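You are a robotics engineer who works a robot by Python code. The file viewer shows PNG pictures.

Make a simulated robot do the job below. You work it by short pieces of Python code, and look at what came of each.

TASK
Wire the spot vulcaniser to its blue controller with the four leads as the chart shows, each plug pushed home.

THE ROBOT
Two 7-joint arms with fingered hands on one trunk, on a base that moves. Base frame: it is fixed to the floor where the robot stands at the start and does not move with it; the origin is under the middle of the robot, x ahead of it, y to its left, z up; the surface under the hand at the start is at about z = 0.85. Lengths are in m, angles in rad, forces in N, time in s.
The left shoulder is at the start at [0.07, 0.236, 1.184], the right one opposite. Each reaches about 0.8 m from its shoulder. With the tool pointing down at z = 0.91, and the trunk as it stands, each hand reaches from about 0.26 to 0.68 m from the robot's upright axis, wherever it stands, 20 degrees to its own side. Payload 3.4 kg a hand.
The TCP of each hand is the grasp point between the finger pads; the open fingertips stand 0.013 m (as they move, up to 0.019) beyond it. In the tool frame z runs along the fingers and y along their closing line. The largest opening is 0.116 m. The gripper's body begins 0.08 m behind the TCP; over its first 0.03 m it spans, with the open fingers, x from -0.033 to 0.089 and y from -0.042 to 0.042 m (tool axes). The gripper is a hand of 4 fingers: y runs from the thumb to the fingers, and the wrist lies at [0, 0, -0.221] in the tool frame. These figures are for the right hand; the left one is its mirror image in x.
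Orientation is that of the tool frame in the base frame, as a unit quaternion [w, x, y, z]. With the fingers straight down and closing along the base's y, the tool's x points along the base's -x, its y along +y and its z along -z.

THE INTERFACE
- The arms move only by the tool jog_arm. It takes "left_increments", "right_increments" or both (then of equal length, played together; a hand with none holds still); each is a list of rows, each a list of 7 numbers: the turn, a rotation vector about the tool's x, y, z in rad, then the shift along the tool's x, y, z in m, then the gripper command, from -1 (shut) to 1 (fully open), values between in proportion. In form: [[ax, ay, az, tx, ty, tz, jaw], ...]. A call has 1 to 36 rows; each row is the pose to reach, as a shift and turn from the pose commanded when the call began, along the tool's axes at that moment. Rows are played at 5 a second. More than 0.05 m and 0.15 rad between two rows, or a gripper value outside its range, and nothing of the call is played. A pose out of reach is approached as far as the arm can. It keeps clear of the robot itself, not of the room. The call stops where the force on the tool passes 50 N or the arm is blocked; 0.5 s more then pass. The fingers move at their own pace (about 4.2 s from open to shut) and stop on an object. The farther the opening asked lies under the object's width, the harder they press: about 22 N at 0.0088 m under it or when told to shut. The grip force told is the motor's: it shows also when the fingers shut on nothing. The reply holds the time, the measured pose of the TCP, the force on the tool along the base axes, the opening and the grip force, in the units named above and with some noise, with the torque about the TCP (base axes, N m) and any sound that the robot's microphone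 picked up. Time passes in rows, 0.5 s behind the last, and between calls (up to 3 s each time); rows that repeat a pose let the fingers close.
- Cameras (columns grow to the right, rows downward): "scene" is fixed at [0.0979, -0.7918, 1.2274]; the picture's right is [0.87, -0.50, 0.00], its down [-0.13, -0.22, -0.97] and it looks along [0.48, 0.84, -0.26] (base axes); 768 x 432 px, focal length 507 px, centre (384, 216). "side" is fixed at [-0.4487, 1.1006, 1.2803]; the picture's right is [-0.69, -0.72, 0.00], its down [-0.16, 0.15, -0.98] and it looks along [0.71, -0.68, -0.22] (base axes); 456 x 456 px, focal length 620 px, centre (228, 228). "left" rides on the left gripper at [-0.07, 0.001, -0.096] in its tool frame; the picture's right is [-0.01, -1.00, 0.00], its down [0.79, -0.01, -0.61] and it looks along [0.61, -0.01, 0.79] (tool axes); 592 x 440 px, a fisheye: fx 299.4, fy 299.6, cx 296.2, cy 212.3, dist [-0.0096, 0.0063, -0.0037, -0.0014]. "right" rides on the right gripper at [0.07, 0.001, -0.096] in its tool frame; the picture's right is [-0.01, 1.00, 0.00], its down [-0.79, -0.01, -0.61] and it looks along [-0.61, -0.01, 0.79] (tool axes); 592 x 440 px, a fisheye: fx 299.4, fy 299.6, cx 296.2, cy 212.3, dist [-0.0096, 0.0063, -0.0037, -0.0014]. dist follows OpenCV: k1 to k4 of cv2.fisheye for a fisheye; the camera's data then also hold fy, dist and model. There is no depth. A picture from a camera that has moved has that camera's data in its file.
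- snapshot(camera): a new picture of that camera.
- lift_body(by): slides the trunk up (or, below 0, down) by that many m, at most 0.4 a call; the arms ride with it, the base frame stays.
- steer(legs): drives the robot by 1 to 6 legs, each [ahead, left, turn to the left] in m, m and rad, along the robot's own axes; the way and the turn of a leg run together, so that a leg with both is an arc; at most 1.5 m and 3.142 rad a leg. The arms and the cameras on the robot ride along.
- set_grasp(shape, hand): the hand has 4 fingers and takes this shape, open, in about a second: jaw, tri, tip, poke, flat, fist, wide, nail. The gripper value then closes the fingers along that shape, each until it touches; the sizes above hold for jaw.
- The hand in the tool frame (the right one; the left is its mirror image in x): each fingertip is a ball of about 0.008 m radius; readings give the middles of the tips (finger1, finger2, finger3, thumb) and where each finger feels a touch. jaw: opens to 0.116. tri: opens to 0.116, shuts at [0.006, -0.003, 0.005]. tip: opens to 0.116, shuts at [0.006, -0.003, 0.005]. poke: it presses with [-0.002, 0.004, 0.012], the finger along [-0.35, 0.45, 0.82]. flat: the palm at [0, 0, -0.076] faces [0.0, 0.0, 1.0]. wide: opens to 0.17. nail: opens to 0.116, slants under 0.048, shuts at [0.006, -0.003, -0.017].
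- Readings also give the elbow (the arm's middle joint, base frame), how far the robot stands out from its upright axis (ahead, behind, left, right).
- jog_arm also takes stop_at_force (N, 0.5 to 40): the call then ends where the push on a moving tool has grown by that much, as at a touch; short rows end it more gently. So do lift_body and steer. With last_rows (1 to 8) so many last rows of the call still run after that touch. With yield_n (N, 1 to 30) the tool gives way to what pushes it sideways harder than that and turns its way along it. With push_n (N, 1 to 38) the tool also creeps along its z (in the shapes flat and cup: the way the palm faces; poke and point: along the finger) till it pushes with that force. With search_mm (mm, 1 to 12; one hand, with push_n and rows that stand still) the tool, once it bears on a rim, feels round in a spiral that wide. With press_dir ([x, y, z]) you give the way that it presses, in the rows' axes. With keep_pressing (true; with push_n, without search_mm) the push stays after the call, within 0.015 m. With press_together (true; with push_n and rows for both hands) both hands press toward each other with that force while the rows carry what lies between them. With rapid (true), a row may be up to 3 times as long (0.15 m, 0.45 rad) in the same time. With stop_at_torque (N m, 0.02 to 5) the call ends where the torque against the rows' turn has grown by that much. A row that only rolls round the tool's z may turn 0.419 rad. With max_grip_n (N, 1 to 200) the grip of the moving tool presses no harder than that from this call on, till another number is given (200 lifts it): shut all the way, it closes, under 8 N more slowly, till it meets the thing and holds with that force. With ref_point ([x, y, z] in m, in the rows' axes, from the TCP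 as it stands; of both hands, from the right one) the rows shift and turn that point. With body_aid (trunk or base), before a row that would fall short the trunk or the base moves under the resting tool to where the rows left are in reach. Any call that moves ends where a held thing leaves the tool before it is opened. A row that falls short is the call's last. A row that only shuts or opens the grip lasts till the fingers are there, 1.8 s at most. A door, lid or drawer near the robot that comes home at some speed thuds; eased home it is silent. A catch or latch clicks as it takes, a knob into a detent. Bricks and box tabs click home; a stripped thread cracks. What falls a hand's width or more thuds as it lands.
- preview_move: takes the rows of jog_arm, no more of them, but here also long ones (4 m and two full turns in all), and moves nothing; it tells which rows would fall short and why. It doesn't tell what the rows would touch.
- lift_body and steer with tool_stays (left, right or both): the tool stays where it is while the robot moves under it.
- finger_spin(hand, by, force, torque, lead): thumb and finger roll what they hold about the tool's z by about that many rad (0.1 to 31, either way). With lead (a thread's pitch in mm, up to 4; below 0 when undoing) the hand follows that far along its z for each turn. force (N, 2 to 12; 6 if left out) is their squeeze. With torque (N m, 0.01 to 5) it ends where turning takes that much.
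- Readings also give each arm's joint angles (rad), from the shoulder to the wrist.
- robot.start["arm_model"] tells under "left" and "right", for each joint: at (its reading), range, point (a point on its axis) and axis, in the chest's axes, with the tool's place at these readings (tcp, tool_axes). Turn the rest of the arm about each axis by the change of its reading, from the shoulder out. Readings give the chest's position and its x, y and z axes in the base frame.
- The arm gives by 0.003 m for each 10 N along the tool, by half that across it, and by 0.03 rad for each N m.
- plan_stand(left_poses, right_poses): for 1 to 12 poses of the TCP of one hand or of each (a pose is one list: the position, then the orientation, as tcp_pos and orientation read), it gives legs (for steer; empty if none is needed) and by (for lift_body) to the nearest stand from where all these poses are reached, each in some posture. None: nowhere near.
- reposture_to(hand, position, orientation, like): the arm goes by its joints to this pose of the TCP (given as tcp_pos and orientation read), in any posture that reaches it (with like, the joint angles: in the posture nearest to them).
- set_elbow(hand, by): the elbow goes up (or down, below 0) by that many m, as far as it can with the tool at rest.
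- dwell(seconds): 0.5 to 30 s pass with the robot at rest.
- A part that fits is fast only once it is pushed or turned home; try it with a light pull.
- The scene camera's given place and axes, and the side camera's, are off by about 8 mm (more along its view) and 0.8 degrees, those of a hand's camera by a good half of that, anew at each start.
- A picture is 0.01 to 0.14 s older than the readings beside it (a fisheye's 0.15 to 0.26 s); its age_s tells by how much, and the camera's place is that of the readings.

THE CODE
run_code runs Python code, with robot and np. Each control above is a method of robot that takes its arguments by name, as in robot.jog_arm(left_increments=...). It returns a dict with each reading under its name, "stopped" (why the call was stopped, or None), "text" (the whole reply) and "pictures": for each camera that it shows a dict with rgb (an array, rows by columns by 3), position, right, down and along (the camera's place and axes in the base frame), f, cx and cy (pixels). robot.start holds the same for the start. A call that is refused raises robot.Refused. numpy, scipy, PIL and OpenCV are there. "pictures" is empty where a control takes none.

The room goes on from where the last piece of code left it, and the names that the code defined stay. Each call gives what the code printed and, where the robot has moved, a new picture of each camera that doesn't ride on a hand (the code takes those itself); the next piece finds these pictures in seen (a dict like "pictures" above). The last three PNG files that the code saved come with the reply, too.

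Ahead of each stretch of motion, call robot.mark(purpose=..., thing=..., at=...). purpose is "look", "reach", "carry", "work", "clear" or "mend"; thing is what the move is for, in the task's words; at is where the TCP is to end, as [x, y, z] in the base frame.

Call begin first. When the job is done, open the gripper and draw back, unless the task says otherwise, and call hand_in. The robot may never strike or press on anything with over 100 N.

Request:
begin()

```text
The code runs in /workdir/runs/start0.
clock: 0.0
left_tcp_pos: [0.4325, 0.3014, 1.1957]
left_orientation: [0.0, 0.0, 1.0, 0.0]
left_force: [0.2, 0.2, 0.6]
left_torque: [-0.02, 0.0, 0.0]
left_finger_gap: 0.1158
left_finger_force: 0.0
left_shape: jaw
left_fingertips: [[-0.0191, 0.0661, 0.0049], [0.0194, 0.0663, 0.0052], [0.0186, -0.0659, 0.005], [-0.0189, -0.0656, 0.0048]]
left_joint angles: [2.187, 1.031, -1.618, 1.66, 1.95, -2.012, 2.279]
left_elbow: [0.2048, 0.4557, 1.28]
right_tcp_pos: [0.3365, -0.0935, 1.271]
right_orientation: [-0.001, 0.0, 1.0, 0.0]
right_force: [0.4, 0.4, -0.1]
right_torque: [0.01, 0.03, 0.01]
right_finger_gap: 0.1159
right_finger_force: 0.0
right_shape: jaw
right_fingertips: [[0.0189, 0.0662, 0.0047], [-0.0193, 0.0659, 0.0059], [-0.0186, -0.0657, 0.0047], [0.0195, -0.0659, 0.0051]]
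right_joint angles: [2.258, 0.534, -1.353, 1.672, 2.285, -2.009, -0.197]
right_elbow: [0.2549, -0.3515, 1.3489]
trunk travel left (down, up): [-0.691, 0.249]
robot x, y, heading: [0.0006, 0.0015, -0.004]
stands out: [0.527, 0.263, 0.522, 0.418]
chest position: [0.0034, 0.0007, 1.1838]
chest axes: [[1.0, 0.0, -0.0024], [0.0, 1.0, -0.0007], [0.0024, 0.0007, 1.0]]
at 0 s; pictures: scene, side
```

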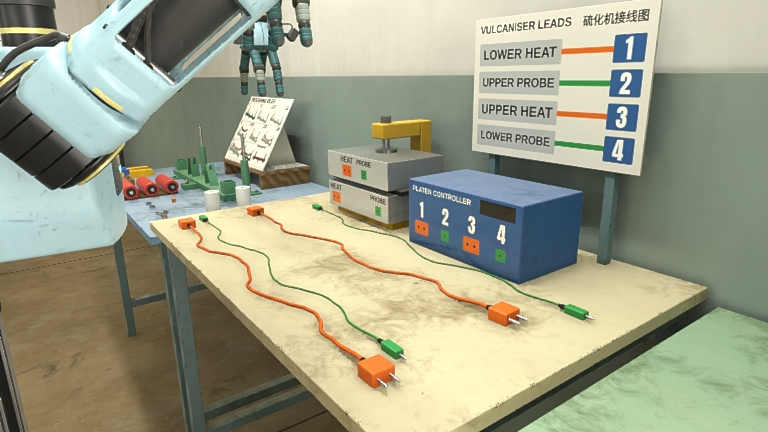

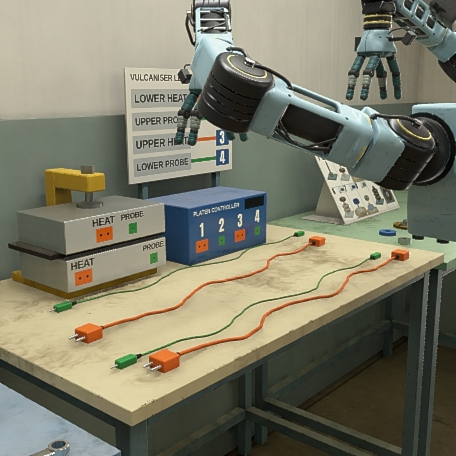

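```python
from PIL import Image
import json
print(robot.start.keys())
print(robot.start['arm_model'])
P={}
for c in ['scene','side','left','right']:
    r=robot.snapshot(camera=c)
    p=r['pictures'][c]; P[c]=p
    print(c,{k:v for k,v in p.items() if k!='rgb'})
def save(p,name,s=2,box=None):
    im=Image.fromarray(np.asarray(p['rgb']).astype(np.uint8))
    if box: im=im.crop(box)
    im=im.resize((int(im.width*s),int(im.height*s)),Image.BICUBIC); im.save(name)
save(P['scene'],'scene.png',2);save(P['left'],'left.png',2);save(P['right'],'right.png',2)
print(r)
```

```text
dict_keys(['stopped', 'text', 'clock', 'left_tcp_pos', 'left_orientation', 'left_force', 'left_torque', 'left_finger_gap', 'left_finger_force', 'left_shape', 'left_fingertips', 'left_joint angles', 'left_elbow', 'right_tcp_pos', 'right_orientation', 'right_force', 'right_torque', 'right_finger_gap', 'right_finger_force', 'right_shape', 'right_fingertips', 'right_joint angles', 'right_elbow', 'trunk travel left (down, up)', 'robot x, y, heading', 'stands out', 'chest position', 'chest axes', 'pictures', 'arm_model'])
{'left': {'at': [2.18602, 1.03166, -1.61705, 1.66033, 1.94901, -2.01149, 2.2787], 'range': [[-1.15192, 2.96706], [-0.40143, 2.56563], [-2.56563, 2.56563], [0.03491, 2.51327], [-2.86234, 2.86234], [-2.00713, 2.00713], [-3.00197, 3.00197]], 'point': [[0.0672, 0.1683, 0.0004], [0.0672, 0.2352, 0.0004], [0.1015, 0.3056, 0.0249], [0.2024, 0.4552, 0.0951], [0.2828, 0.4213, 0.1465], [0.4242, 0.2999, 0.2352], [0.4246, 0.3, 0.1802]], 'axis': [[0.0, -1.0, -0.0007], [-0.5792, -0.0006, 0.8152], [-0.4185, -0.8579, -0.2979], [0.5461, 0.0244, -0.8373], [-0.6853, 0.5879, -0.4299], [-0.6494, -0.7604, -0.0047], [-0.0058, -0.0012, 1.0]], 'slides': [False, False, False, False, False, False, False], 'tcp': [0.4255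, 0.3002, 0.0138], 'tool_axes': [[-1.0, -0.0011, -0.0058], [-0.0011, 1.0, 0.0012], [0.0058, 0.0012, -1.0]]}, 'right': {'at': [2.25933, 0.5339, -1.35211, 1.67237, 2.28394, -2.00975, -0.19722], 'range': [[-1.15192, 2.96706], [-0.40143, 2.56563], [-2.56563, 2.56563], [0.03491, 2.51327], [-2.86234, 2.86234], [-2.00713, 2.00713], [-3.00197, 3.00197]], 'point': [[0.0672, -0.17, 0.0001], [0.0672, -0.2369, 0.0001], [0.1216, -0.2787, 0.0451], [0.2556, -0.3521, 0.1639], [0.2924, -0.278, 0.2223], [0.3287, -0.0949, 0.3103], [0.3289, -0.0949, 0.2553]], 'axis': [[0.0, -1.0, -0.0007], [0.6372, 0.0006, -0.7707], [0.6634, -0.5092, 0.5482], [-0.7071, -0.1873, 0.6818], [0.1761, 0.8873, 0.4263], [0.9805, -0.1963, 0.0035], [0.0037, 0.0008, -1.0]], 'slides': [False, False, False, False, False, False, False], 'tcp': [0.3295, -0.0948, 0.0889], 'tool_axes': [[-1.0, 0.0003, -0.0037], [0.0003, 1.0, 0.0008], [0.0037, 0.0008, -1.0]]}}
scene {'position': array([ 0.0979, -0.7918,  1.2274]), 'right': array([ 0.8681, -0.4965,  0.    ]), 'down': array([-0.1283, -0.2244, -0.966 ]), 'along': array([ 0.4796,  0.8386, -0.2585]), 'f': 506.9, 'cx': 384.0, 'cy': 216.0, 'age_s': 0.036}
side {'position': array([-0.4487,  1.1006,  1.2803]), 'right': array([-0.6914, -0.7225,  0.    ]), 'down': array([-0.156 ,  0.1493, -0.9764]), 'along': array([ 0.7054, -0.6751, -0.216 ]), 'f': 620.0, 'cx': 228.0, 'cy': 228.0, 'age_s': 0.017}
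left {'position': array([0.5001, 0.3021, 1.2904]), 'right': array([ 9.800e-03, -9.999e-01, -8.000e-04]), 'down': array([-0.7948, -0.0084,  0.6067]), 'along': array([-0.6068, -0.0053, -0.7949]), 'f': 299.4, 'cx': 296.2, 'cy': 212.3, 'fy': 299.6, 'dist': array([-0.0096,  0.0063, -0.0037, -0.0014]), 'model': 'fisheye', 'age_s': 0.243}
right {'position': array([ 0.2656, -0.0939,  1.3662]), 'right': array([ 9.9e-03,  1.0e+00, -1.0e-04]), 'down': array([ 0.7952, -0.0079,  0.6063]), 'along': array([ 0.6063, -0.0061, -0.7952]), 'f': 299.4, 'cx': 296.2, 'cy': 212.3, 'fy': 299.6, 'dist': array([-0.0096,  0.0063, -0.0037, -0.0014]), 'model': 'fisheye', 'age_s': 0.197}
{'stopped': None, 'text': 'taken', 'taken': '', 'pictures': {'right': {'position': array([ 0.2656, -0.0939,  1.3662]), 'right': array([ 9.9e-03,  1.0e+00, -1.0e-04]), 'down': array([ 0.7952, -0.0079,  0.6063]), 'along': array([ 0.6063, -0.0061, -0.7952]), 'f': 299.4, 'cx': 296.2, 'cy': 212.3, 'fy': 299.6, 'dist': array([-0.0096,  0.0063, -0.0037, -0.0014]), 'model': 'fisheye', 'age_s': 0.197, 'rgb': array([[[0, 0, 1],
        [1, 0, 1],
        [0, 0, 0],
        ...,
        [0, 0, 0],
        [0, 1, 0],
        [0, 0, 0]],

       [[0, 0, 1],
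        [0, 0, 1],
        [0, 0, 0],
        ...,
        [0, 0, 0],
        [0, 0, 0],
        [0, 0, 0]],

       [[0, 1, 1],
        [0, 0, 0],
        [0, 0, 0],
        ...,
        [1, 1, 0],
        [0, 1, 0],
        [0, 0, 0]],

       ...,

       [[1, 0, 0],
        [0, 0, 0],
        [1, 0, 0],
        ...,
        [0, 1, 1],
        [0, 0, 0],
        [0, 0, 0]],

       [[1, 0, 0],
        [0, 0, 0],
        [1, 0, 0],
        ...,
        [0, 0, 0],
        [0, 0, 0],
        [0, 0, 0]],

       [[0, 1, 1],
        [0, 0, 0],
        [0, 0, 0],
        ...,
        [0, 0, 0],
        [0, 0, 0],
        [1, 1, 0]]], shape=(440, 592, 3), dtype=uint8)}}}
at 0 s; pictures: scene.png, left.png, right.png
```

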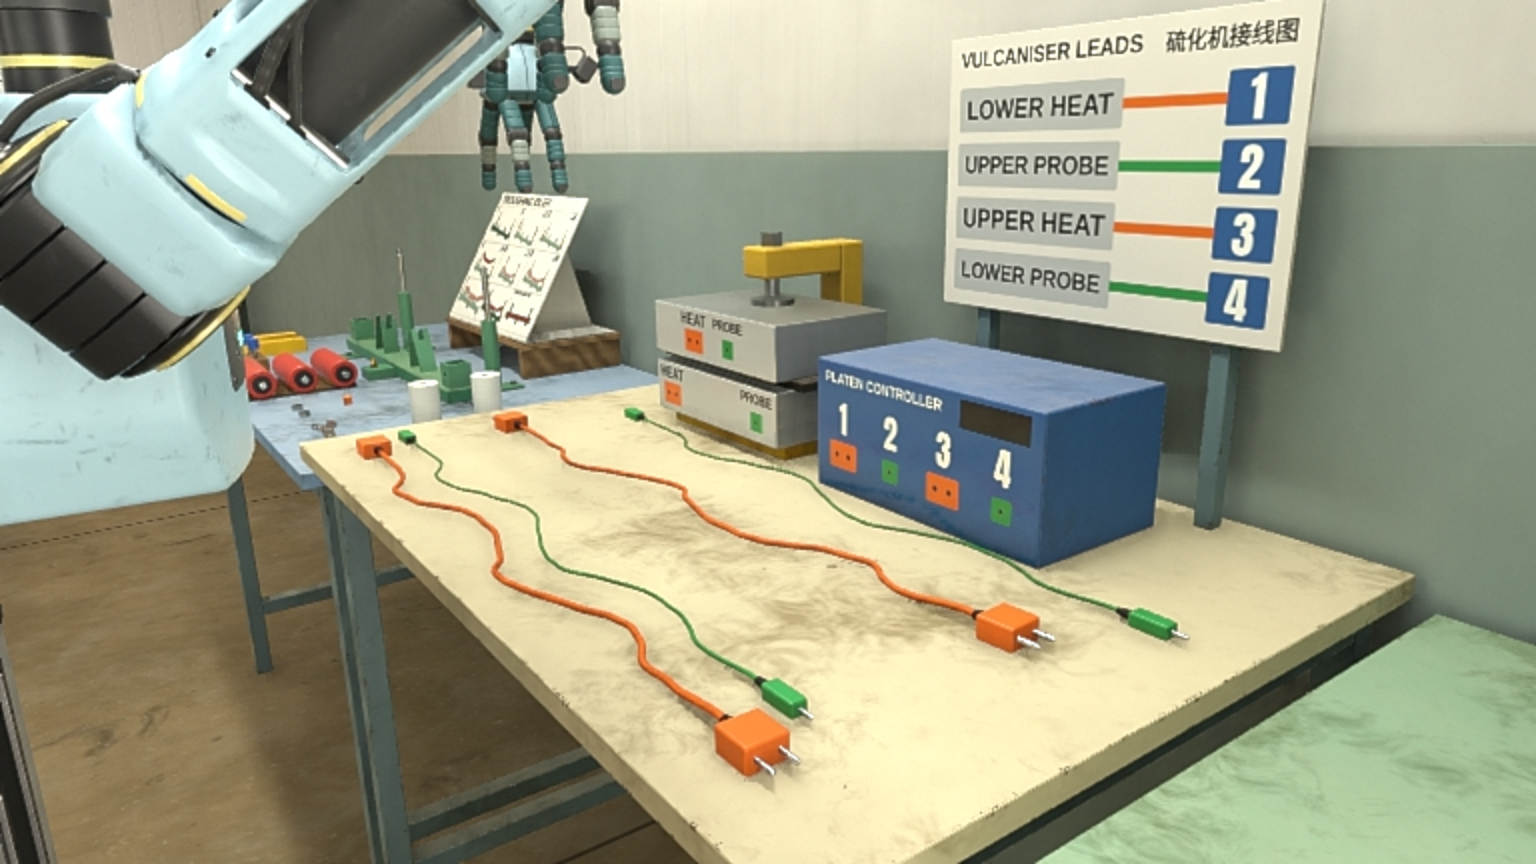

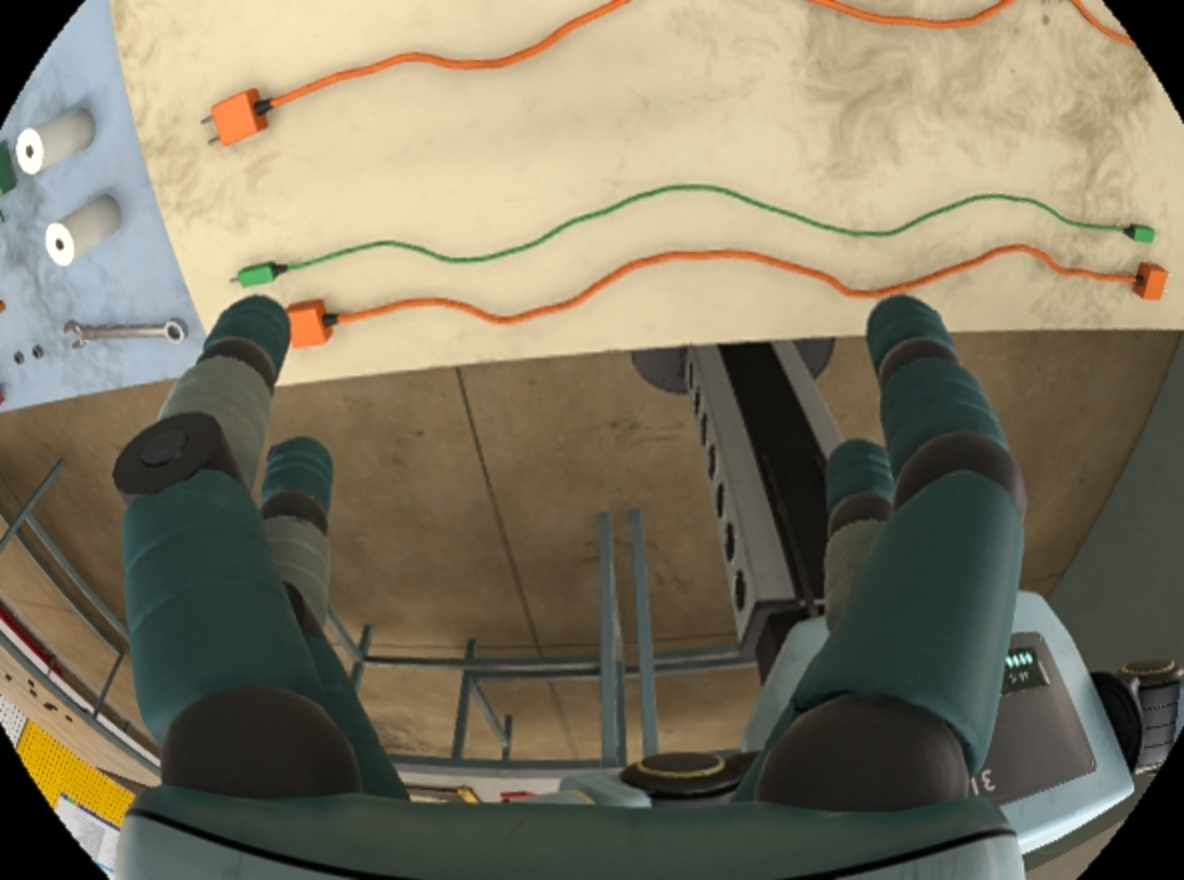

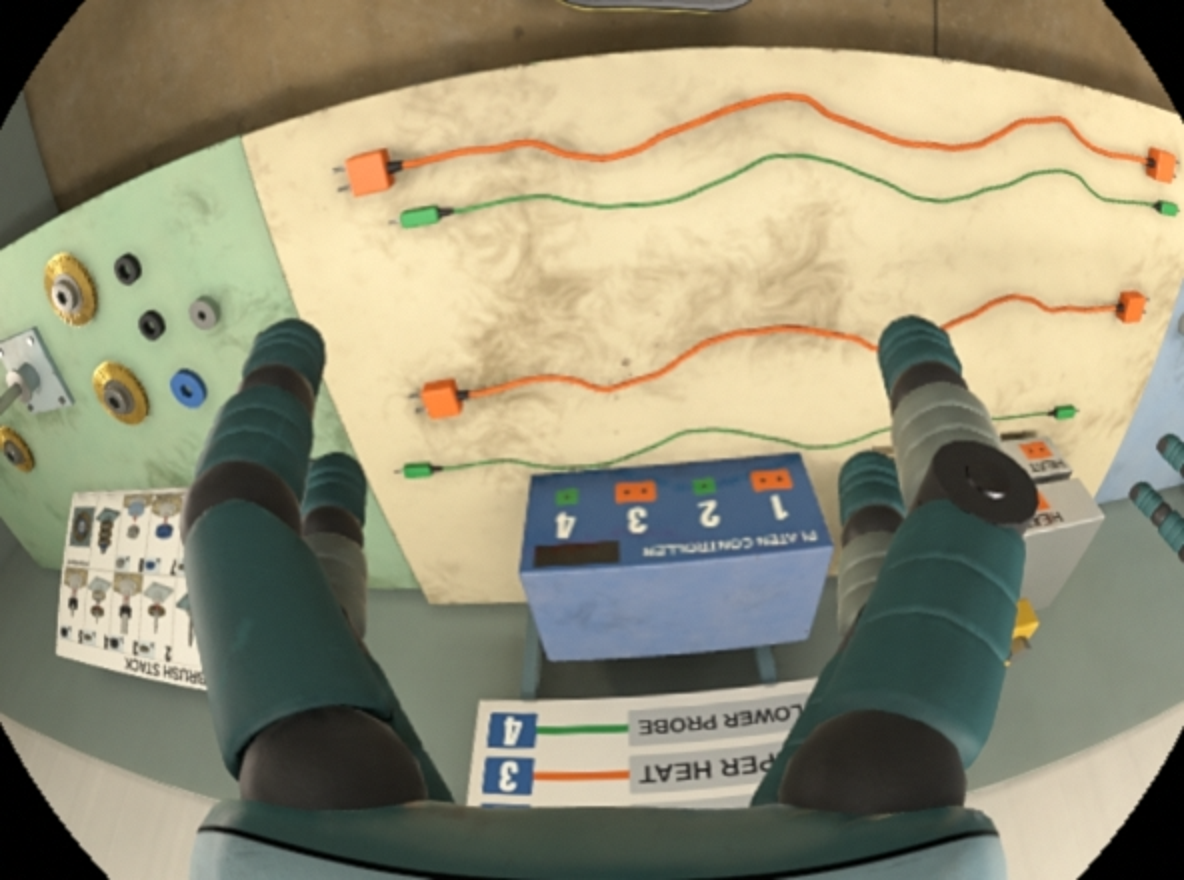

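```python
import cv2
from scipy.spatial.transform import Rotation as Rot
from scipy.optimize import least_squares
def avgshot(c,n=6):
    ps=[robot.snapshot(camera=c)['pictures'][c] for i in range(n)]
    p=dict(ps[-1]); p['rgb']=np.mean([q['rgb'].astype(float) for q in ps],0)
    for k in ['position','right','down','along']: p[k]=np.mean([q[k] for q in ps],0)
    return p
P0={c:avgshot(c) for c in ['scene','side','left','right']}
def ray(p,u,v):
    if p.get('model')=='fisheye':
        x=(u-p['cx'])/p['f']; y=(v-p['cy'])/p['fy']; rd=np.hypot(x,y); k=p['dist']; th=rd
        for i in range(10):
            th=rd/(1+k[0]*th**2+k[1]*th**4+k[2]*th**6+k[3]*th**8)
        s=np.sin(th)/max(rd,1e-9); d=np.array([x*s,y*s,np.cos(th)])
    else:
        d=np.array([(u-p['cx'])/p['f'],(v-p['cy'])/p['f'],1.])
    d=d[0]*p['right']+d[1]*p['down']+d[2]*p['along']
    return np.array(p['position']),d/np.linalg.norm(d)
def proj(p,X):
    d=np.asarray(X,float)-p['position']; x=d@p['right'];y=d@p['down'];z=d@p['along']
    if p.get('model')=='fisheye':
        r=np.hypot(x,y); th=np.arctan2(r,z);k=p['dist']; td=th*(1+k[0]*th**2+k[1]*th**4+k[2]*th**6+k[3]*th**8)
        return np.stack([p['cx']+p['f']*td*x/r,p['cy']+p['fy']*td*y/r],-1)
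    return np.stack([p['cx']+p['f']*x/z,p['cy']+p['f']*y/z],-1)
def onz(p,u,v,z):
    o,d=ray(p,u,v); return o+d*(z-o[2])/d[2]
def tri(obs):
    A=np.zeros((3,3));b=np.zeros(3);R=[ray(*o) for o in obs]
    for o,d in R:
        M=np.eye(3)-np.outer(d,d);A+=M;b+=M@o
    X=np.linalg.solve(A,b)
    return X,[np.linalg.norm(np.cross(X-o,d)) for o,d in R]
from PIL import ImageDraw
def zoom(p,box,s,pts=None,step=10):
    im=Image.fromarray(np.clip(np.asarray(p['rgb']),0,255).astype(np.uint8)).crop(box)
    im=im.resize((int(im.width*s),int(im.height*s)),Image.BICUBIC); d=ImageDraw.Draw(im)
    for u in range((box[0]//step+1)*step,box[2],step):
        x=(u+.5-box[0])*s; d.line([x,0,x,6],fill='red'); d.text((x-8,7),str(u),fill='red')
    for v in range((box[1]//step+1)*step,box[3],step):
        y=(v+.5-box[1])*s; d.line([0,y,6,y],fill='red'); d.text((8,y-5),str(v),fill='red')
    if pts is not None:
        for u,v in pts:
            x=(u+.5-box[0])*s;y=(v+.5-box[1])*s
            d.line([x-4,y,x+4,y],fill='cyan');d.line([x,y-4,x,y+4],fill='cyan')
    return im
np.set_printoptions(precision=4,suppress=True)
zoom(P0['scene'],(320,135,530,290),7).save('a.png')
zoom(P0['side'],(50,185,280,315),6).save('b.png')
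zoom(P0['right'],(250,200,570,310),5).save('c.png')
```

```text
at 0 s; pictures: a.png, b.png, c.png
```

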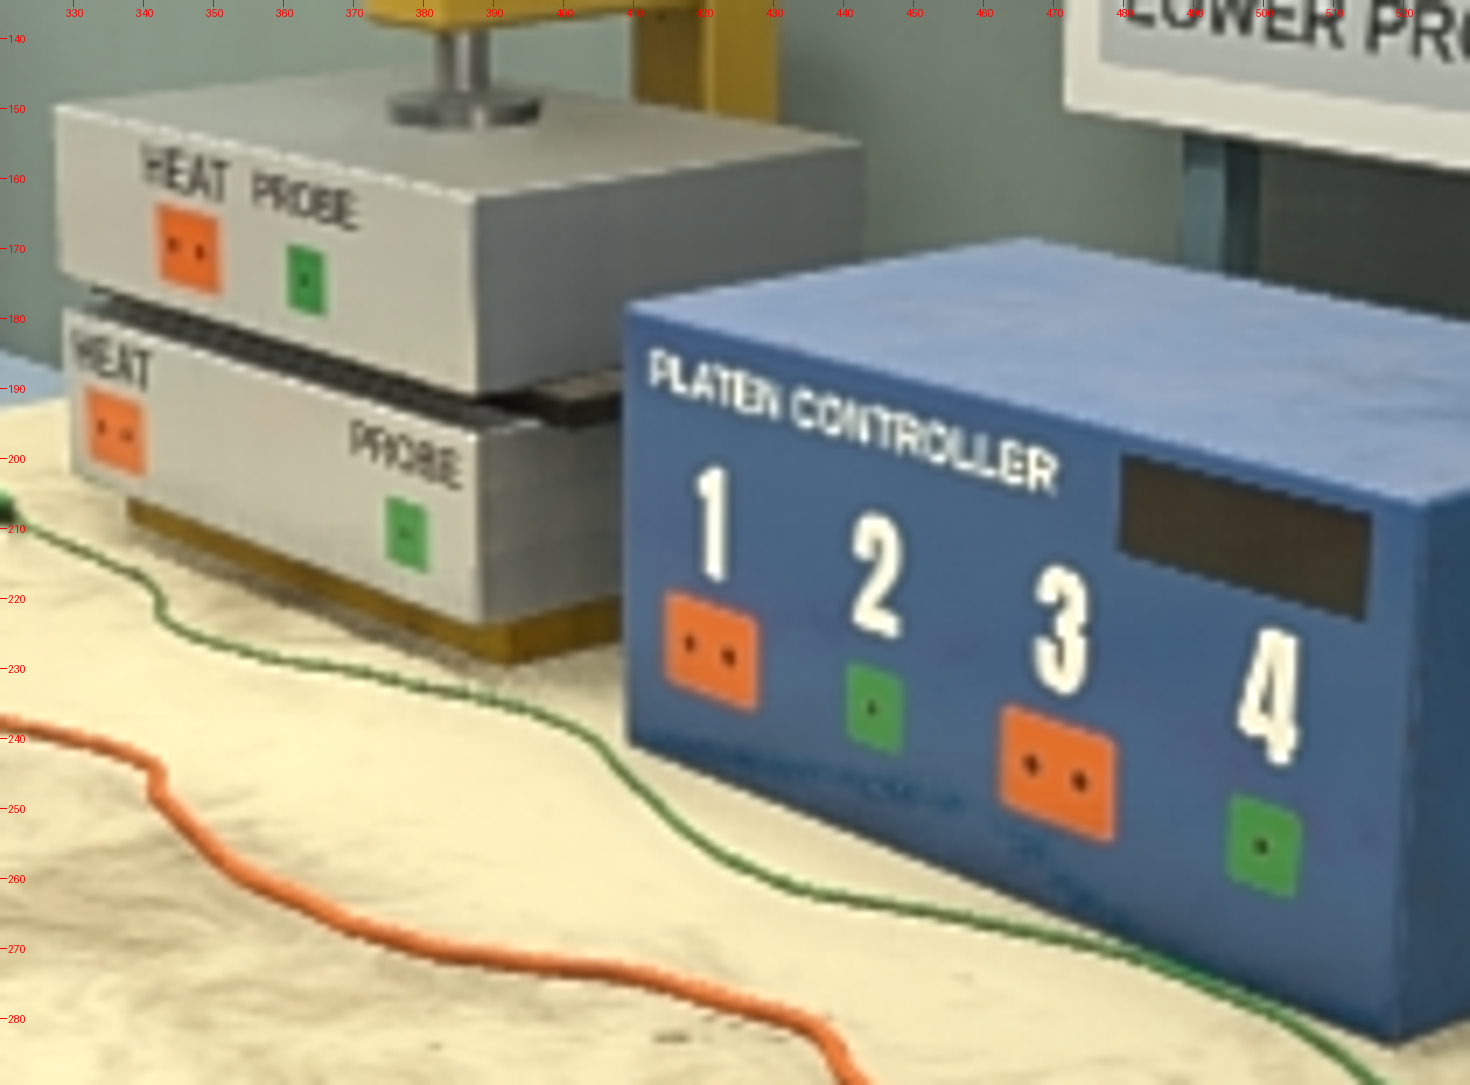

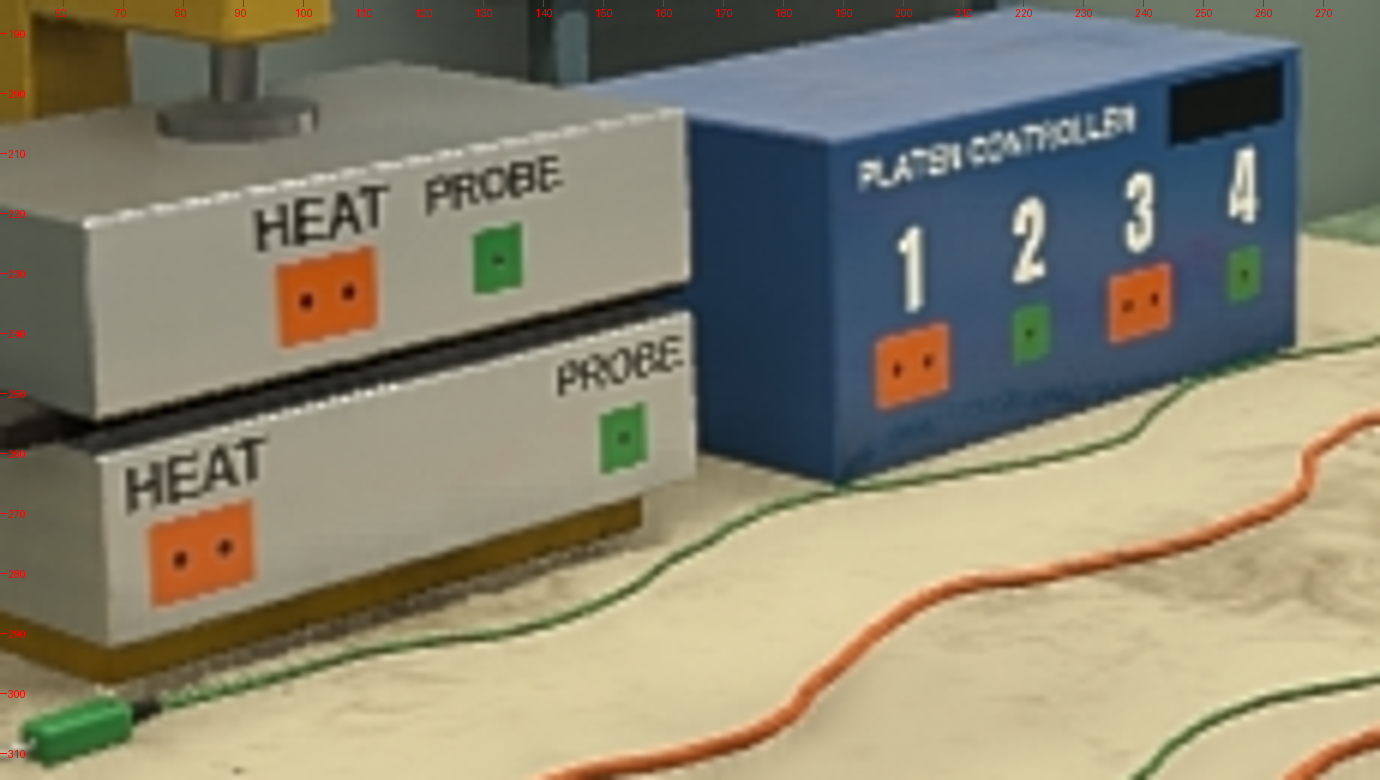

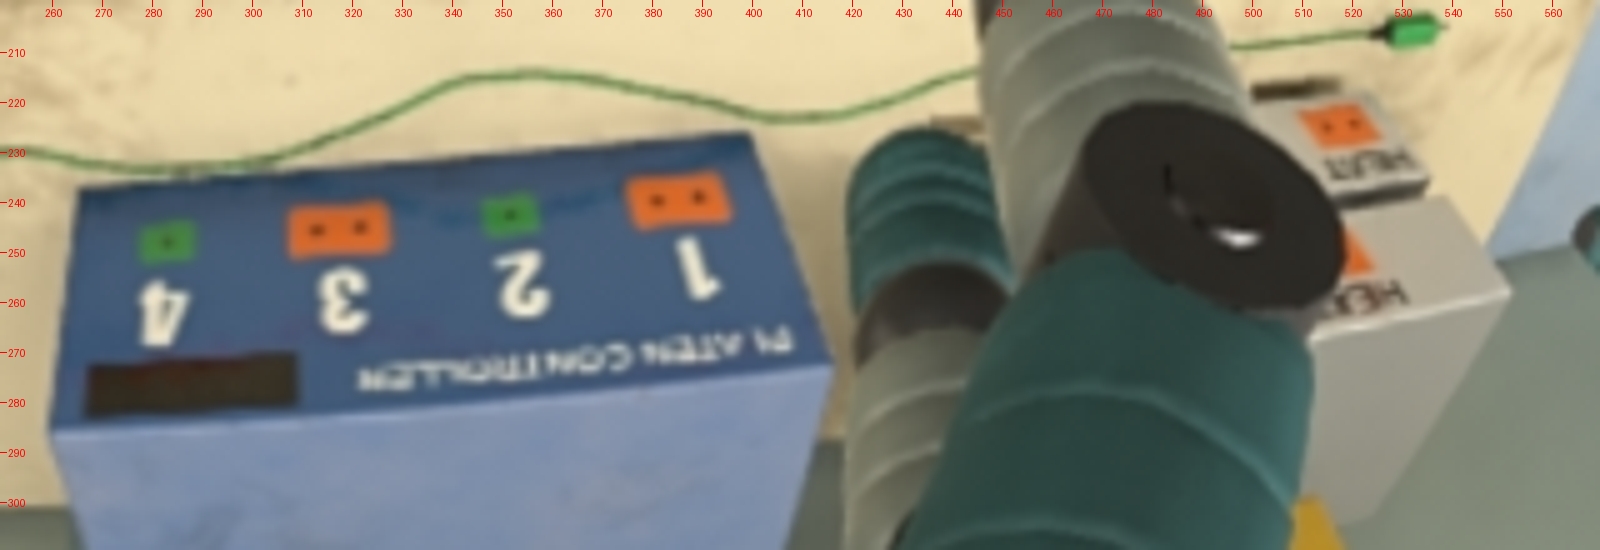

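```python
def mosaic(ims,name,cols=2):
    w=max(i.width for i in ims);h=max(i.height for i in ims);rows=(len(ims)+cols-1)//cols
    M=Image.new('RGB',(w*cols,h*rows))
    for k,i in enumerate(ims): M.paste(i,((k%cols)*w,(k//cols)*h))
    M.save(name)
mosaic([zoom(P0['scene'],(345,330,425,400),9),zoom(P0['scene'],(470,280,550,350),9),zoom(P0['scene'],(540,280,620,350),9),zoom(P0['scene'],(165,195,275,250),6.5)],'a.png')
mosaic([zoom(P0['side'],(40,290,120,360),9),zoom(P0['side'],(105,325,185,395),9),zoom(P0['side'],(275,210,355,280),9),zoom(P0['side'],(350,225,430,295),9)],'b.png')
mosaic([zoom(P0['right'],(155,60,235,130),9),zoom(P0['right'],(180,180,260,250),9),zoom(P0['left'],(85,25,165,95),9),zoom(P0['left'],(105,115,185,185),9)],'c.png')
```

```text
at 0 s; pictures: a.png, b.png, c.png
```

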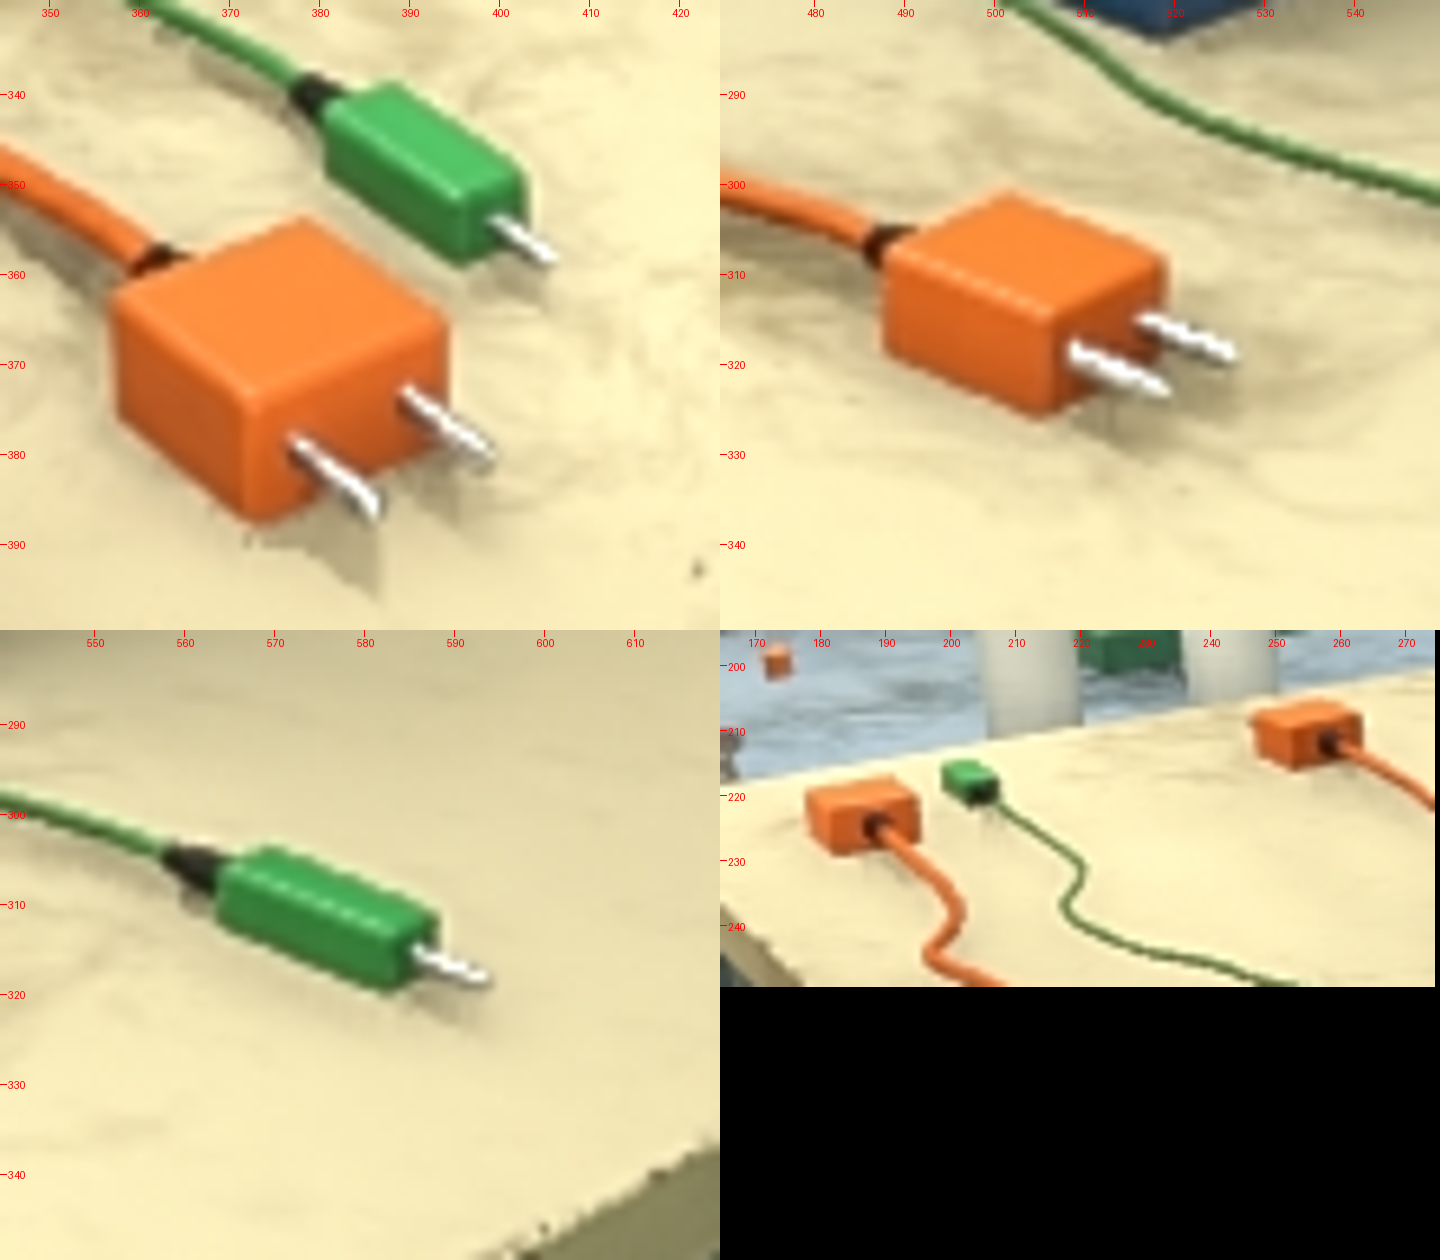

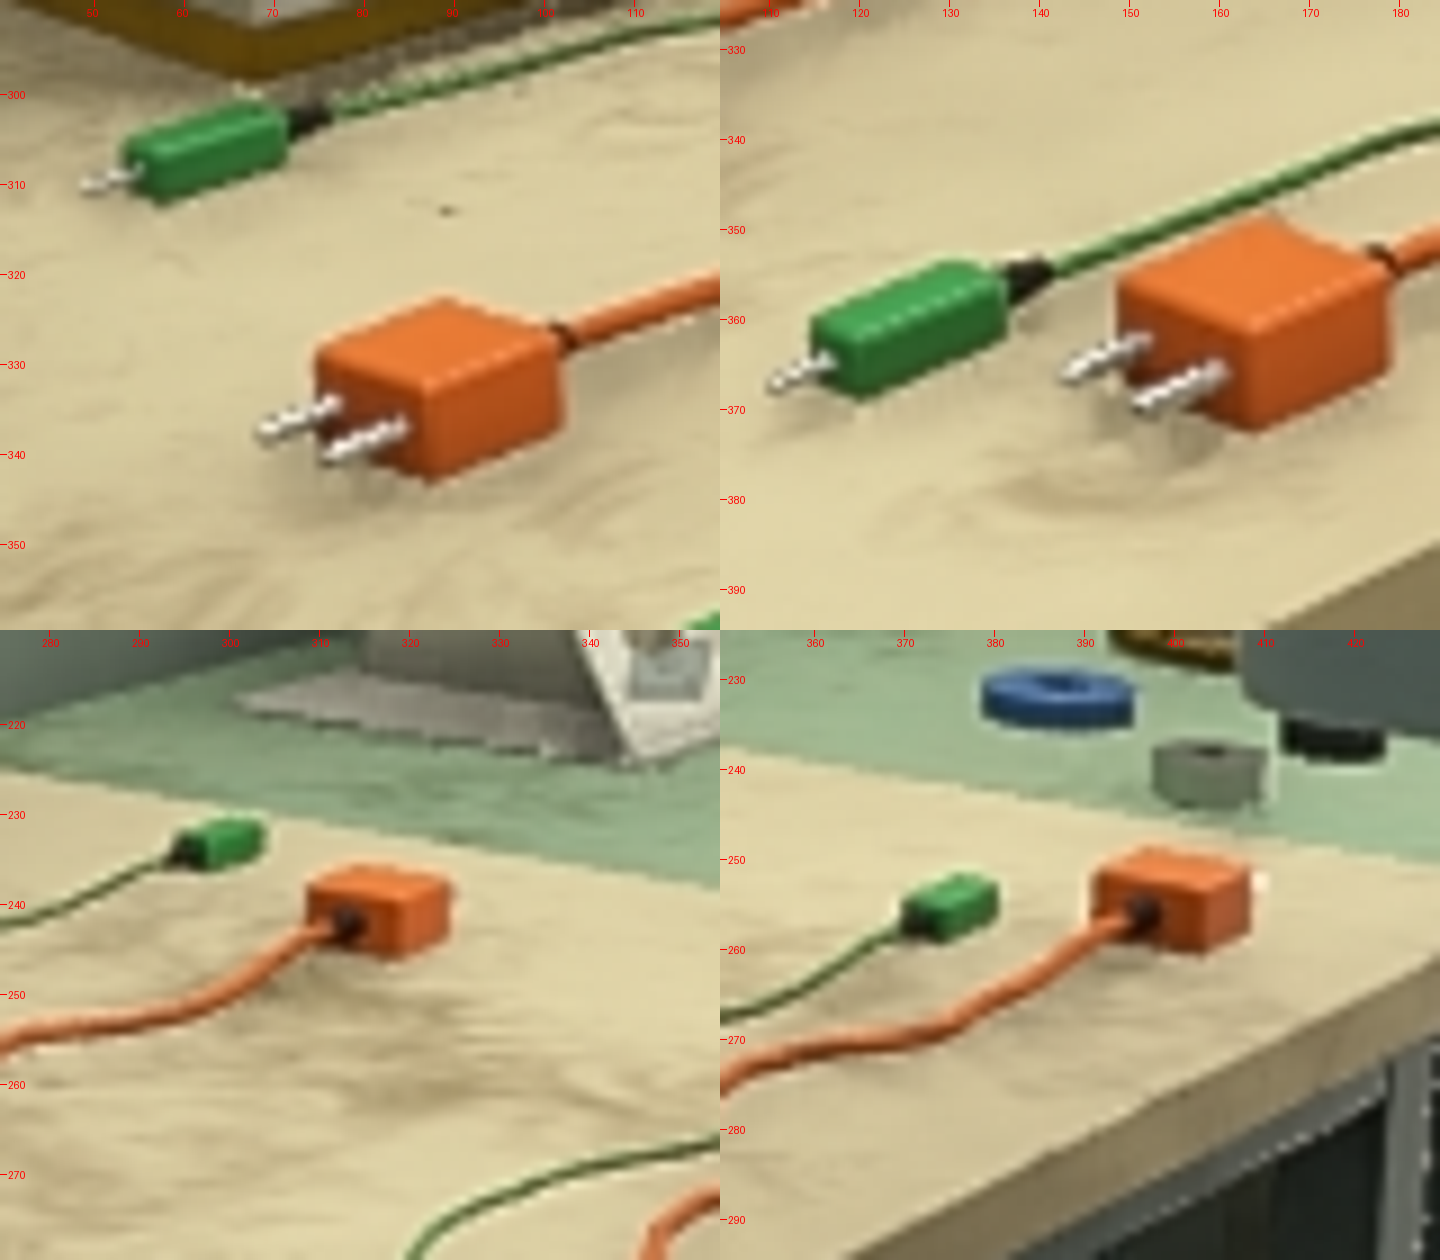

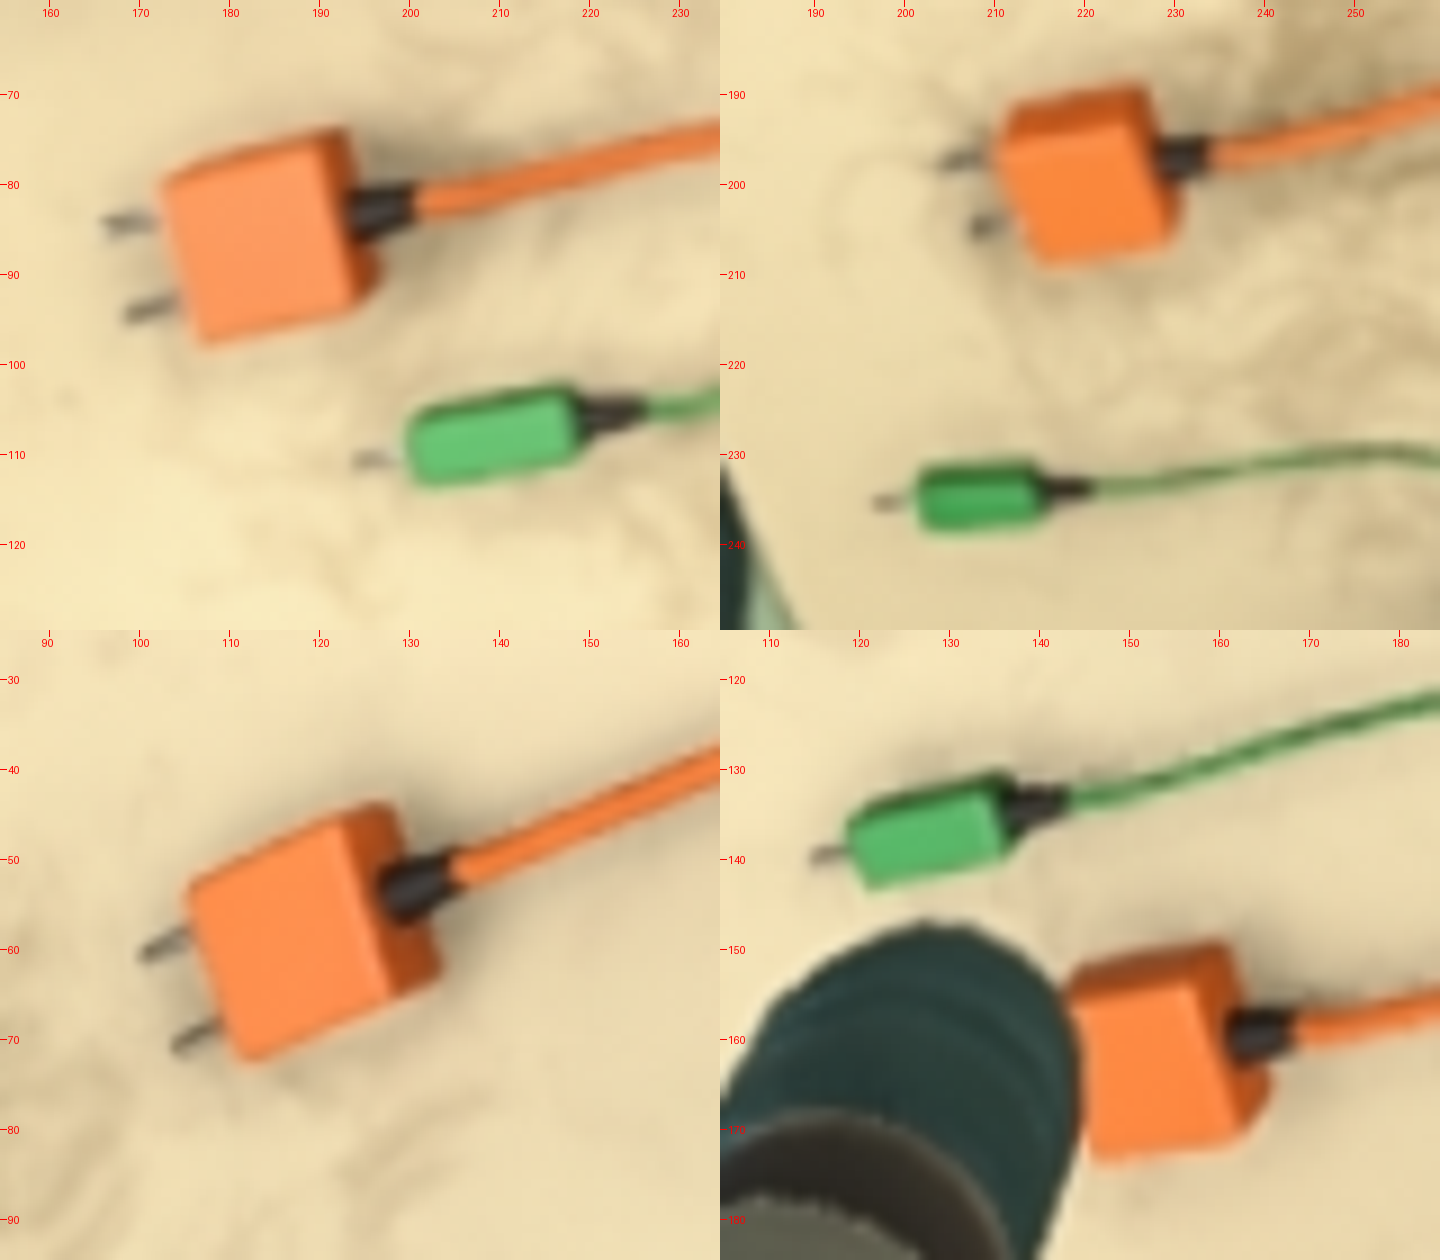

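```python
def z2p(x,y,b,s): return np.array([x/s+b[0]-.5,y/s+b[1]-.5])
def darkfit(p,uv,r=2,ch=None):
    im=np.asarray(p['rgb'],float); g=im.max(2) if ch is None else im[...,ch]
    u0,v0=int(round(uv[0])),int(round(uv[1])); W=g[v0-r:v0+r+1,u0-r:u0+r+1]
    vv,uu=np.mgrid[v0-r:v0+r+1,u0-r:u0+r+1]
    f=lambda q:(q[3]-q[2]*np.exp(-((uu-q[0])**2+(vv-q[1])**2)/(2*q[4]**2))-W).ravel()
    s=least_squares(f,[uv[0],uv[1],np.median(W)-W.min(),np.median(W),r/2.5],loss='soft_l1',f_scale=10)
    return s.x[:2]
raw={'scene':((320,135),7,dict(UHa=(173,244),UHb=(200,251),UP=(305,279),LHa=(101,428),LHb=(127,435),LP=(405,533),C1a=(690,643),C1b=(728,656),C2=(872,708),C3a=(1032,764),C3b=(1079,780),C4=(1262,846))),
'side':((50,185),6,dict(UHa=(306,300),UHb=(348,292),UP=(498,259),LHa=(180,559),LHb=(225,547),LP=(623,438),C1a=(897,370),C1b=(928,362),C2=(1030,333),C3a=(1127,305),C3b=(1154,299),C4=(1244,274))),
'right':((250,200),5,dict(C4=(167,242),C3b=(317,230),C3a=(360,228),C2=(510,215),C1b=(657,201),C1a=(699,197),LHb=(1327,127),LHa=(1355,124)))}
OBS0={}
for c,(b,s,d) in raw.items():
    for n,xy in d.items():
        uv=z2p(*xy,b,s); uv2=darkfit(P0[c],uv)
        if np.linalg.norm(uv-uv2)>0.6: print('far',c,n,uv,uv2); uv2=uv
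        OBS0.setdefault(n,{})[c]=uv2
def add(n,c,x,y,b,s): OBS0.setdefault(n,{})[c]=z2p(x,y,b,s)
for n,a,b_,c_ in [('cTL',(627,305),(832,142),(833,366)),('cBL',(628,742),(838,486),(750,131)),('cTR',(1422,503),(1300,46),(49,432)),('cBR',(1395,1046),(1296,345),(79,188)),('vTL',(55,105),(87,222),(1510,291)),('vTR',(474,197),(686,111),None),('vBR',(481,624),(695,478),None),('vBL',(72,474),(108,647),None)]:
    add(n,'scene',*a,(320,135),7);add(n,'side',*b_,(50,185),6)
    if c_: add(n,'right',*c_,(250,200),5)
# plug blob centres
def masks(p):
    im=np.asarray(p['rgb'],float);R,G,B=im[...,0],im[...,1],im[...,2]
    return (R-G)/(R+G+1)>0.15,(G-R)/(R+G+1)>0.12
for c in P0:
    for k,m in zip('OG',masks(P0[c])):
        ks=7 if k=='O' else 4
        m2=cv2.morphologyEx(m.astype(np.uint8),cv2.MORPH_OPEN,np.ones((ks|1,ks|1),np.uint8))
        n,l,st,ce=cv2.connectedComponentsWithStats(m2)
        for i in range(1,n):
            X=onz(P0[c],*ce[i],0.86)
            if 0.2<X[0]<0.75 and 0.2<abs(X[1])<0.55 and st[i,4]<1500: print(c,k,ce[i],st[i,4],X)
for n,o in OBS0.items():
    X,e=tri([(P0[c],*uv) for c,uv in o.items()]);print(n,X,np.array(e))
```

```text
far right LHa [520.5 224.3] [520.789  223.7212]
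scene O [501.4234 312.613 ] 522 [ 0.6426 -0.2267  0.86  ]
scene O [374.5736 369.7   ] 870 [ 0.3808 -0.2722  0.86  ]
scene G [391.1418 348.1791] 268 [ 0.4279 -0.2353  0.86  ]
side O [316.0455 241.0303] 132 [ 0.6245 -0.2758  0.86  ]
side O [399.5385 254.6686] 169 [ 0.3779 -0.3144  0.86  ]
side O [165.5863 359.7048] 481 [0.2877 0.5341 0.86  ]
side G [383. 232.] 35 [ 0.5563 -0.5155  0.86  ]
side G [391.4286 232.5714] 35 [ 0.5343 -0.5272  0.86  ]
side G [376. 255.] 25 [ 0.4188 -0.2668  0.86  ]
side G [ 63.28 306.2 ] 125 [0.6287 0.5252 0.86  ]
left O [574.3098 140.4667] 255 [ 0.3707 -0.2932  0.86  ]
left O [153.7309 161.5731] 431 [0.2799 0.5481 0.86  ]
left G [570.9103 116.5   ] 78 [ 0.42   -0.2518  0.86  ]
right O [184.8148  85.8102] 432 [ 0.3706 -0.2905  0.86  ]
right O [220.5526 199.033 ] 333 [ 0.6149 -0.2565  0.86  ]
right O [517.5 225. ] 84 [0.7014 0.5104 0.86  ]
right G [209.6974 108.1711] 152 [ 0.417  -0.2495  0.86  ]
right G [144.4558 172.6837] 588 [ 0.5431 -0.4177  0.86  ]
right G [456.0561 172.2348] 660 [0.5475 0.2445 0.86  ]
right G [531.6304 205.6087] 46 [0.6353 0.5312 0.86  ]
right G [434.0354 240.6394] 649 [0.7439 0.2456 0.86  ]
right G [208.0698 234.9651] 86 [ 0.716  -0.3043  0.86  ]
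UHa [0.6628 0.4126 0.9914] [0.0086 0.0086]
UHb [0.666  0.3931 0.9911] [0.0088 0.0088]
UP [0.6729 0.3237 0.9914] [0.0082 0.0082]
LHa [0.6586 0.4686 0.9085] [0.0102 0.0077 0.0041]
LHb [0.6613 0.4491 0.9081] [0.0105 0.0076 0.0043]
LP [0.6801 0.2635 0.9097] [0.0083 0.0083]
C1a [0.6957 0.1061 0.9052] [0.0101 0.0069 0.0041]
C1b [0.6975 0.0873 0.9055] [0.01   0.0067 0.0042]
C2 [0.7043 0.0221 0.9053] [0.0103 0.0068 0.0042]
C3a [ 0.7104 -0.0434  0.9056] [0.0103 0.0062 0.0046]
C3b [ 0.7125 -0.062   0.9053] [0.0104 0.0062 0.0046]
C4 [ 0.7194 -0.127   0.9049] [0.0107 0.006  0.0051]
cTL [0.694  0.1399 1.0076] [0.0108 0.0072 0.005 ]
cBL [0.6947 0.1413 0.8627] [0.0106 0.0074 0.0038]
cTR [ 0.7247 -0.1707  1.0072] [0.0106 0.0054 0.0055]
cBR [ 0.7269 -0.1707  0.8627] [0.0112 0.006  0.0056]
vTL [0.6577 0.4959 1.0322] [0.0115 0.0078 0.006 ]
vTR [0.6857 0.2244 1.0334] [0.0087 0.0087]
vBR [0.6875 0.2241 0.8851] [0.009 0.009]
vBL [0.657  0.5011 0.8851] [0.0084 0.0084]
at 0 s; pictures: none, as the robot has not moved
```

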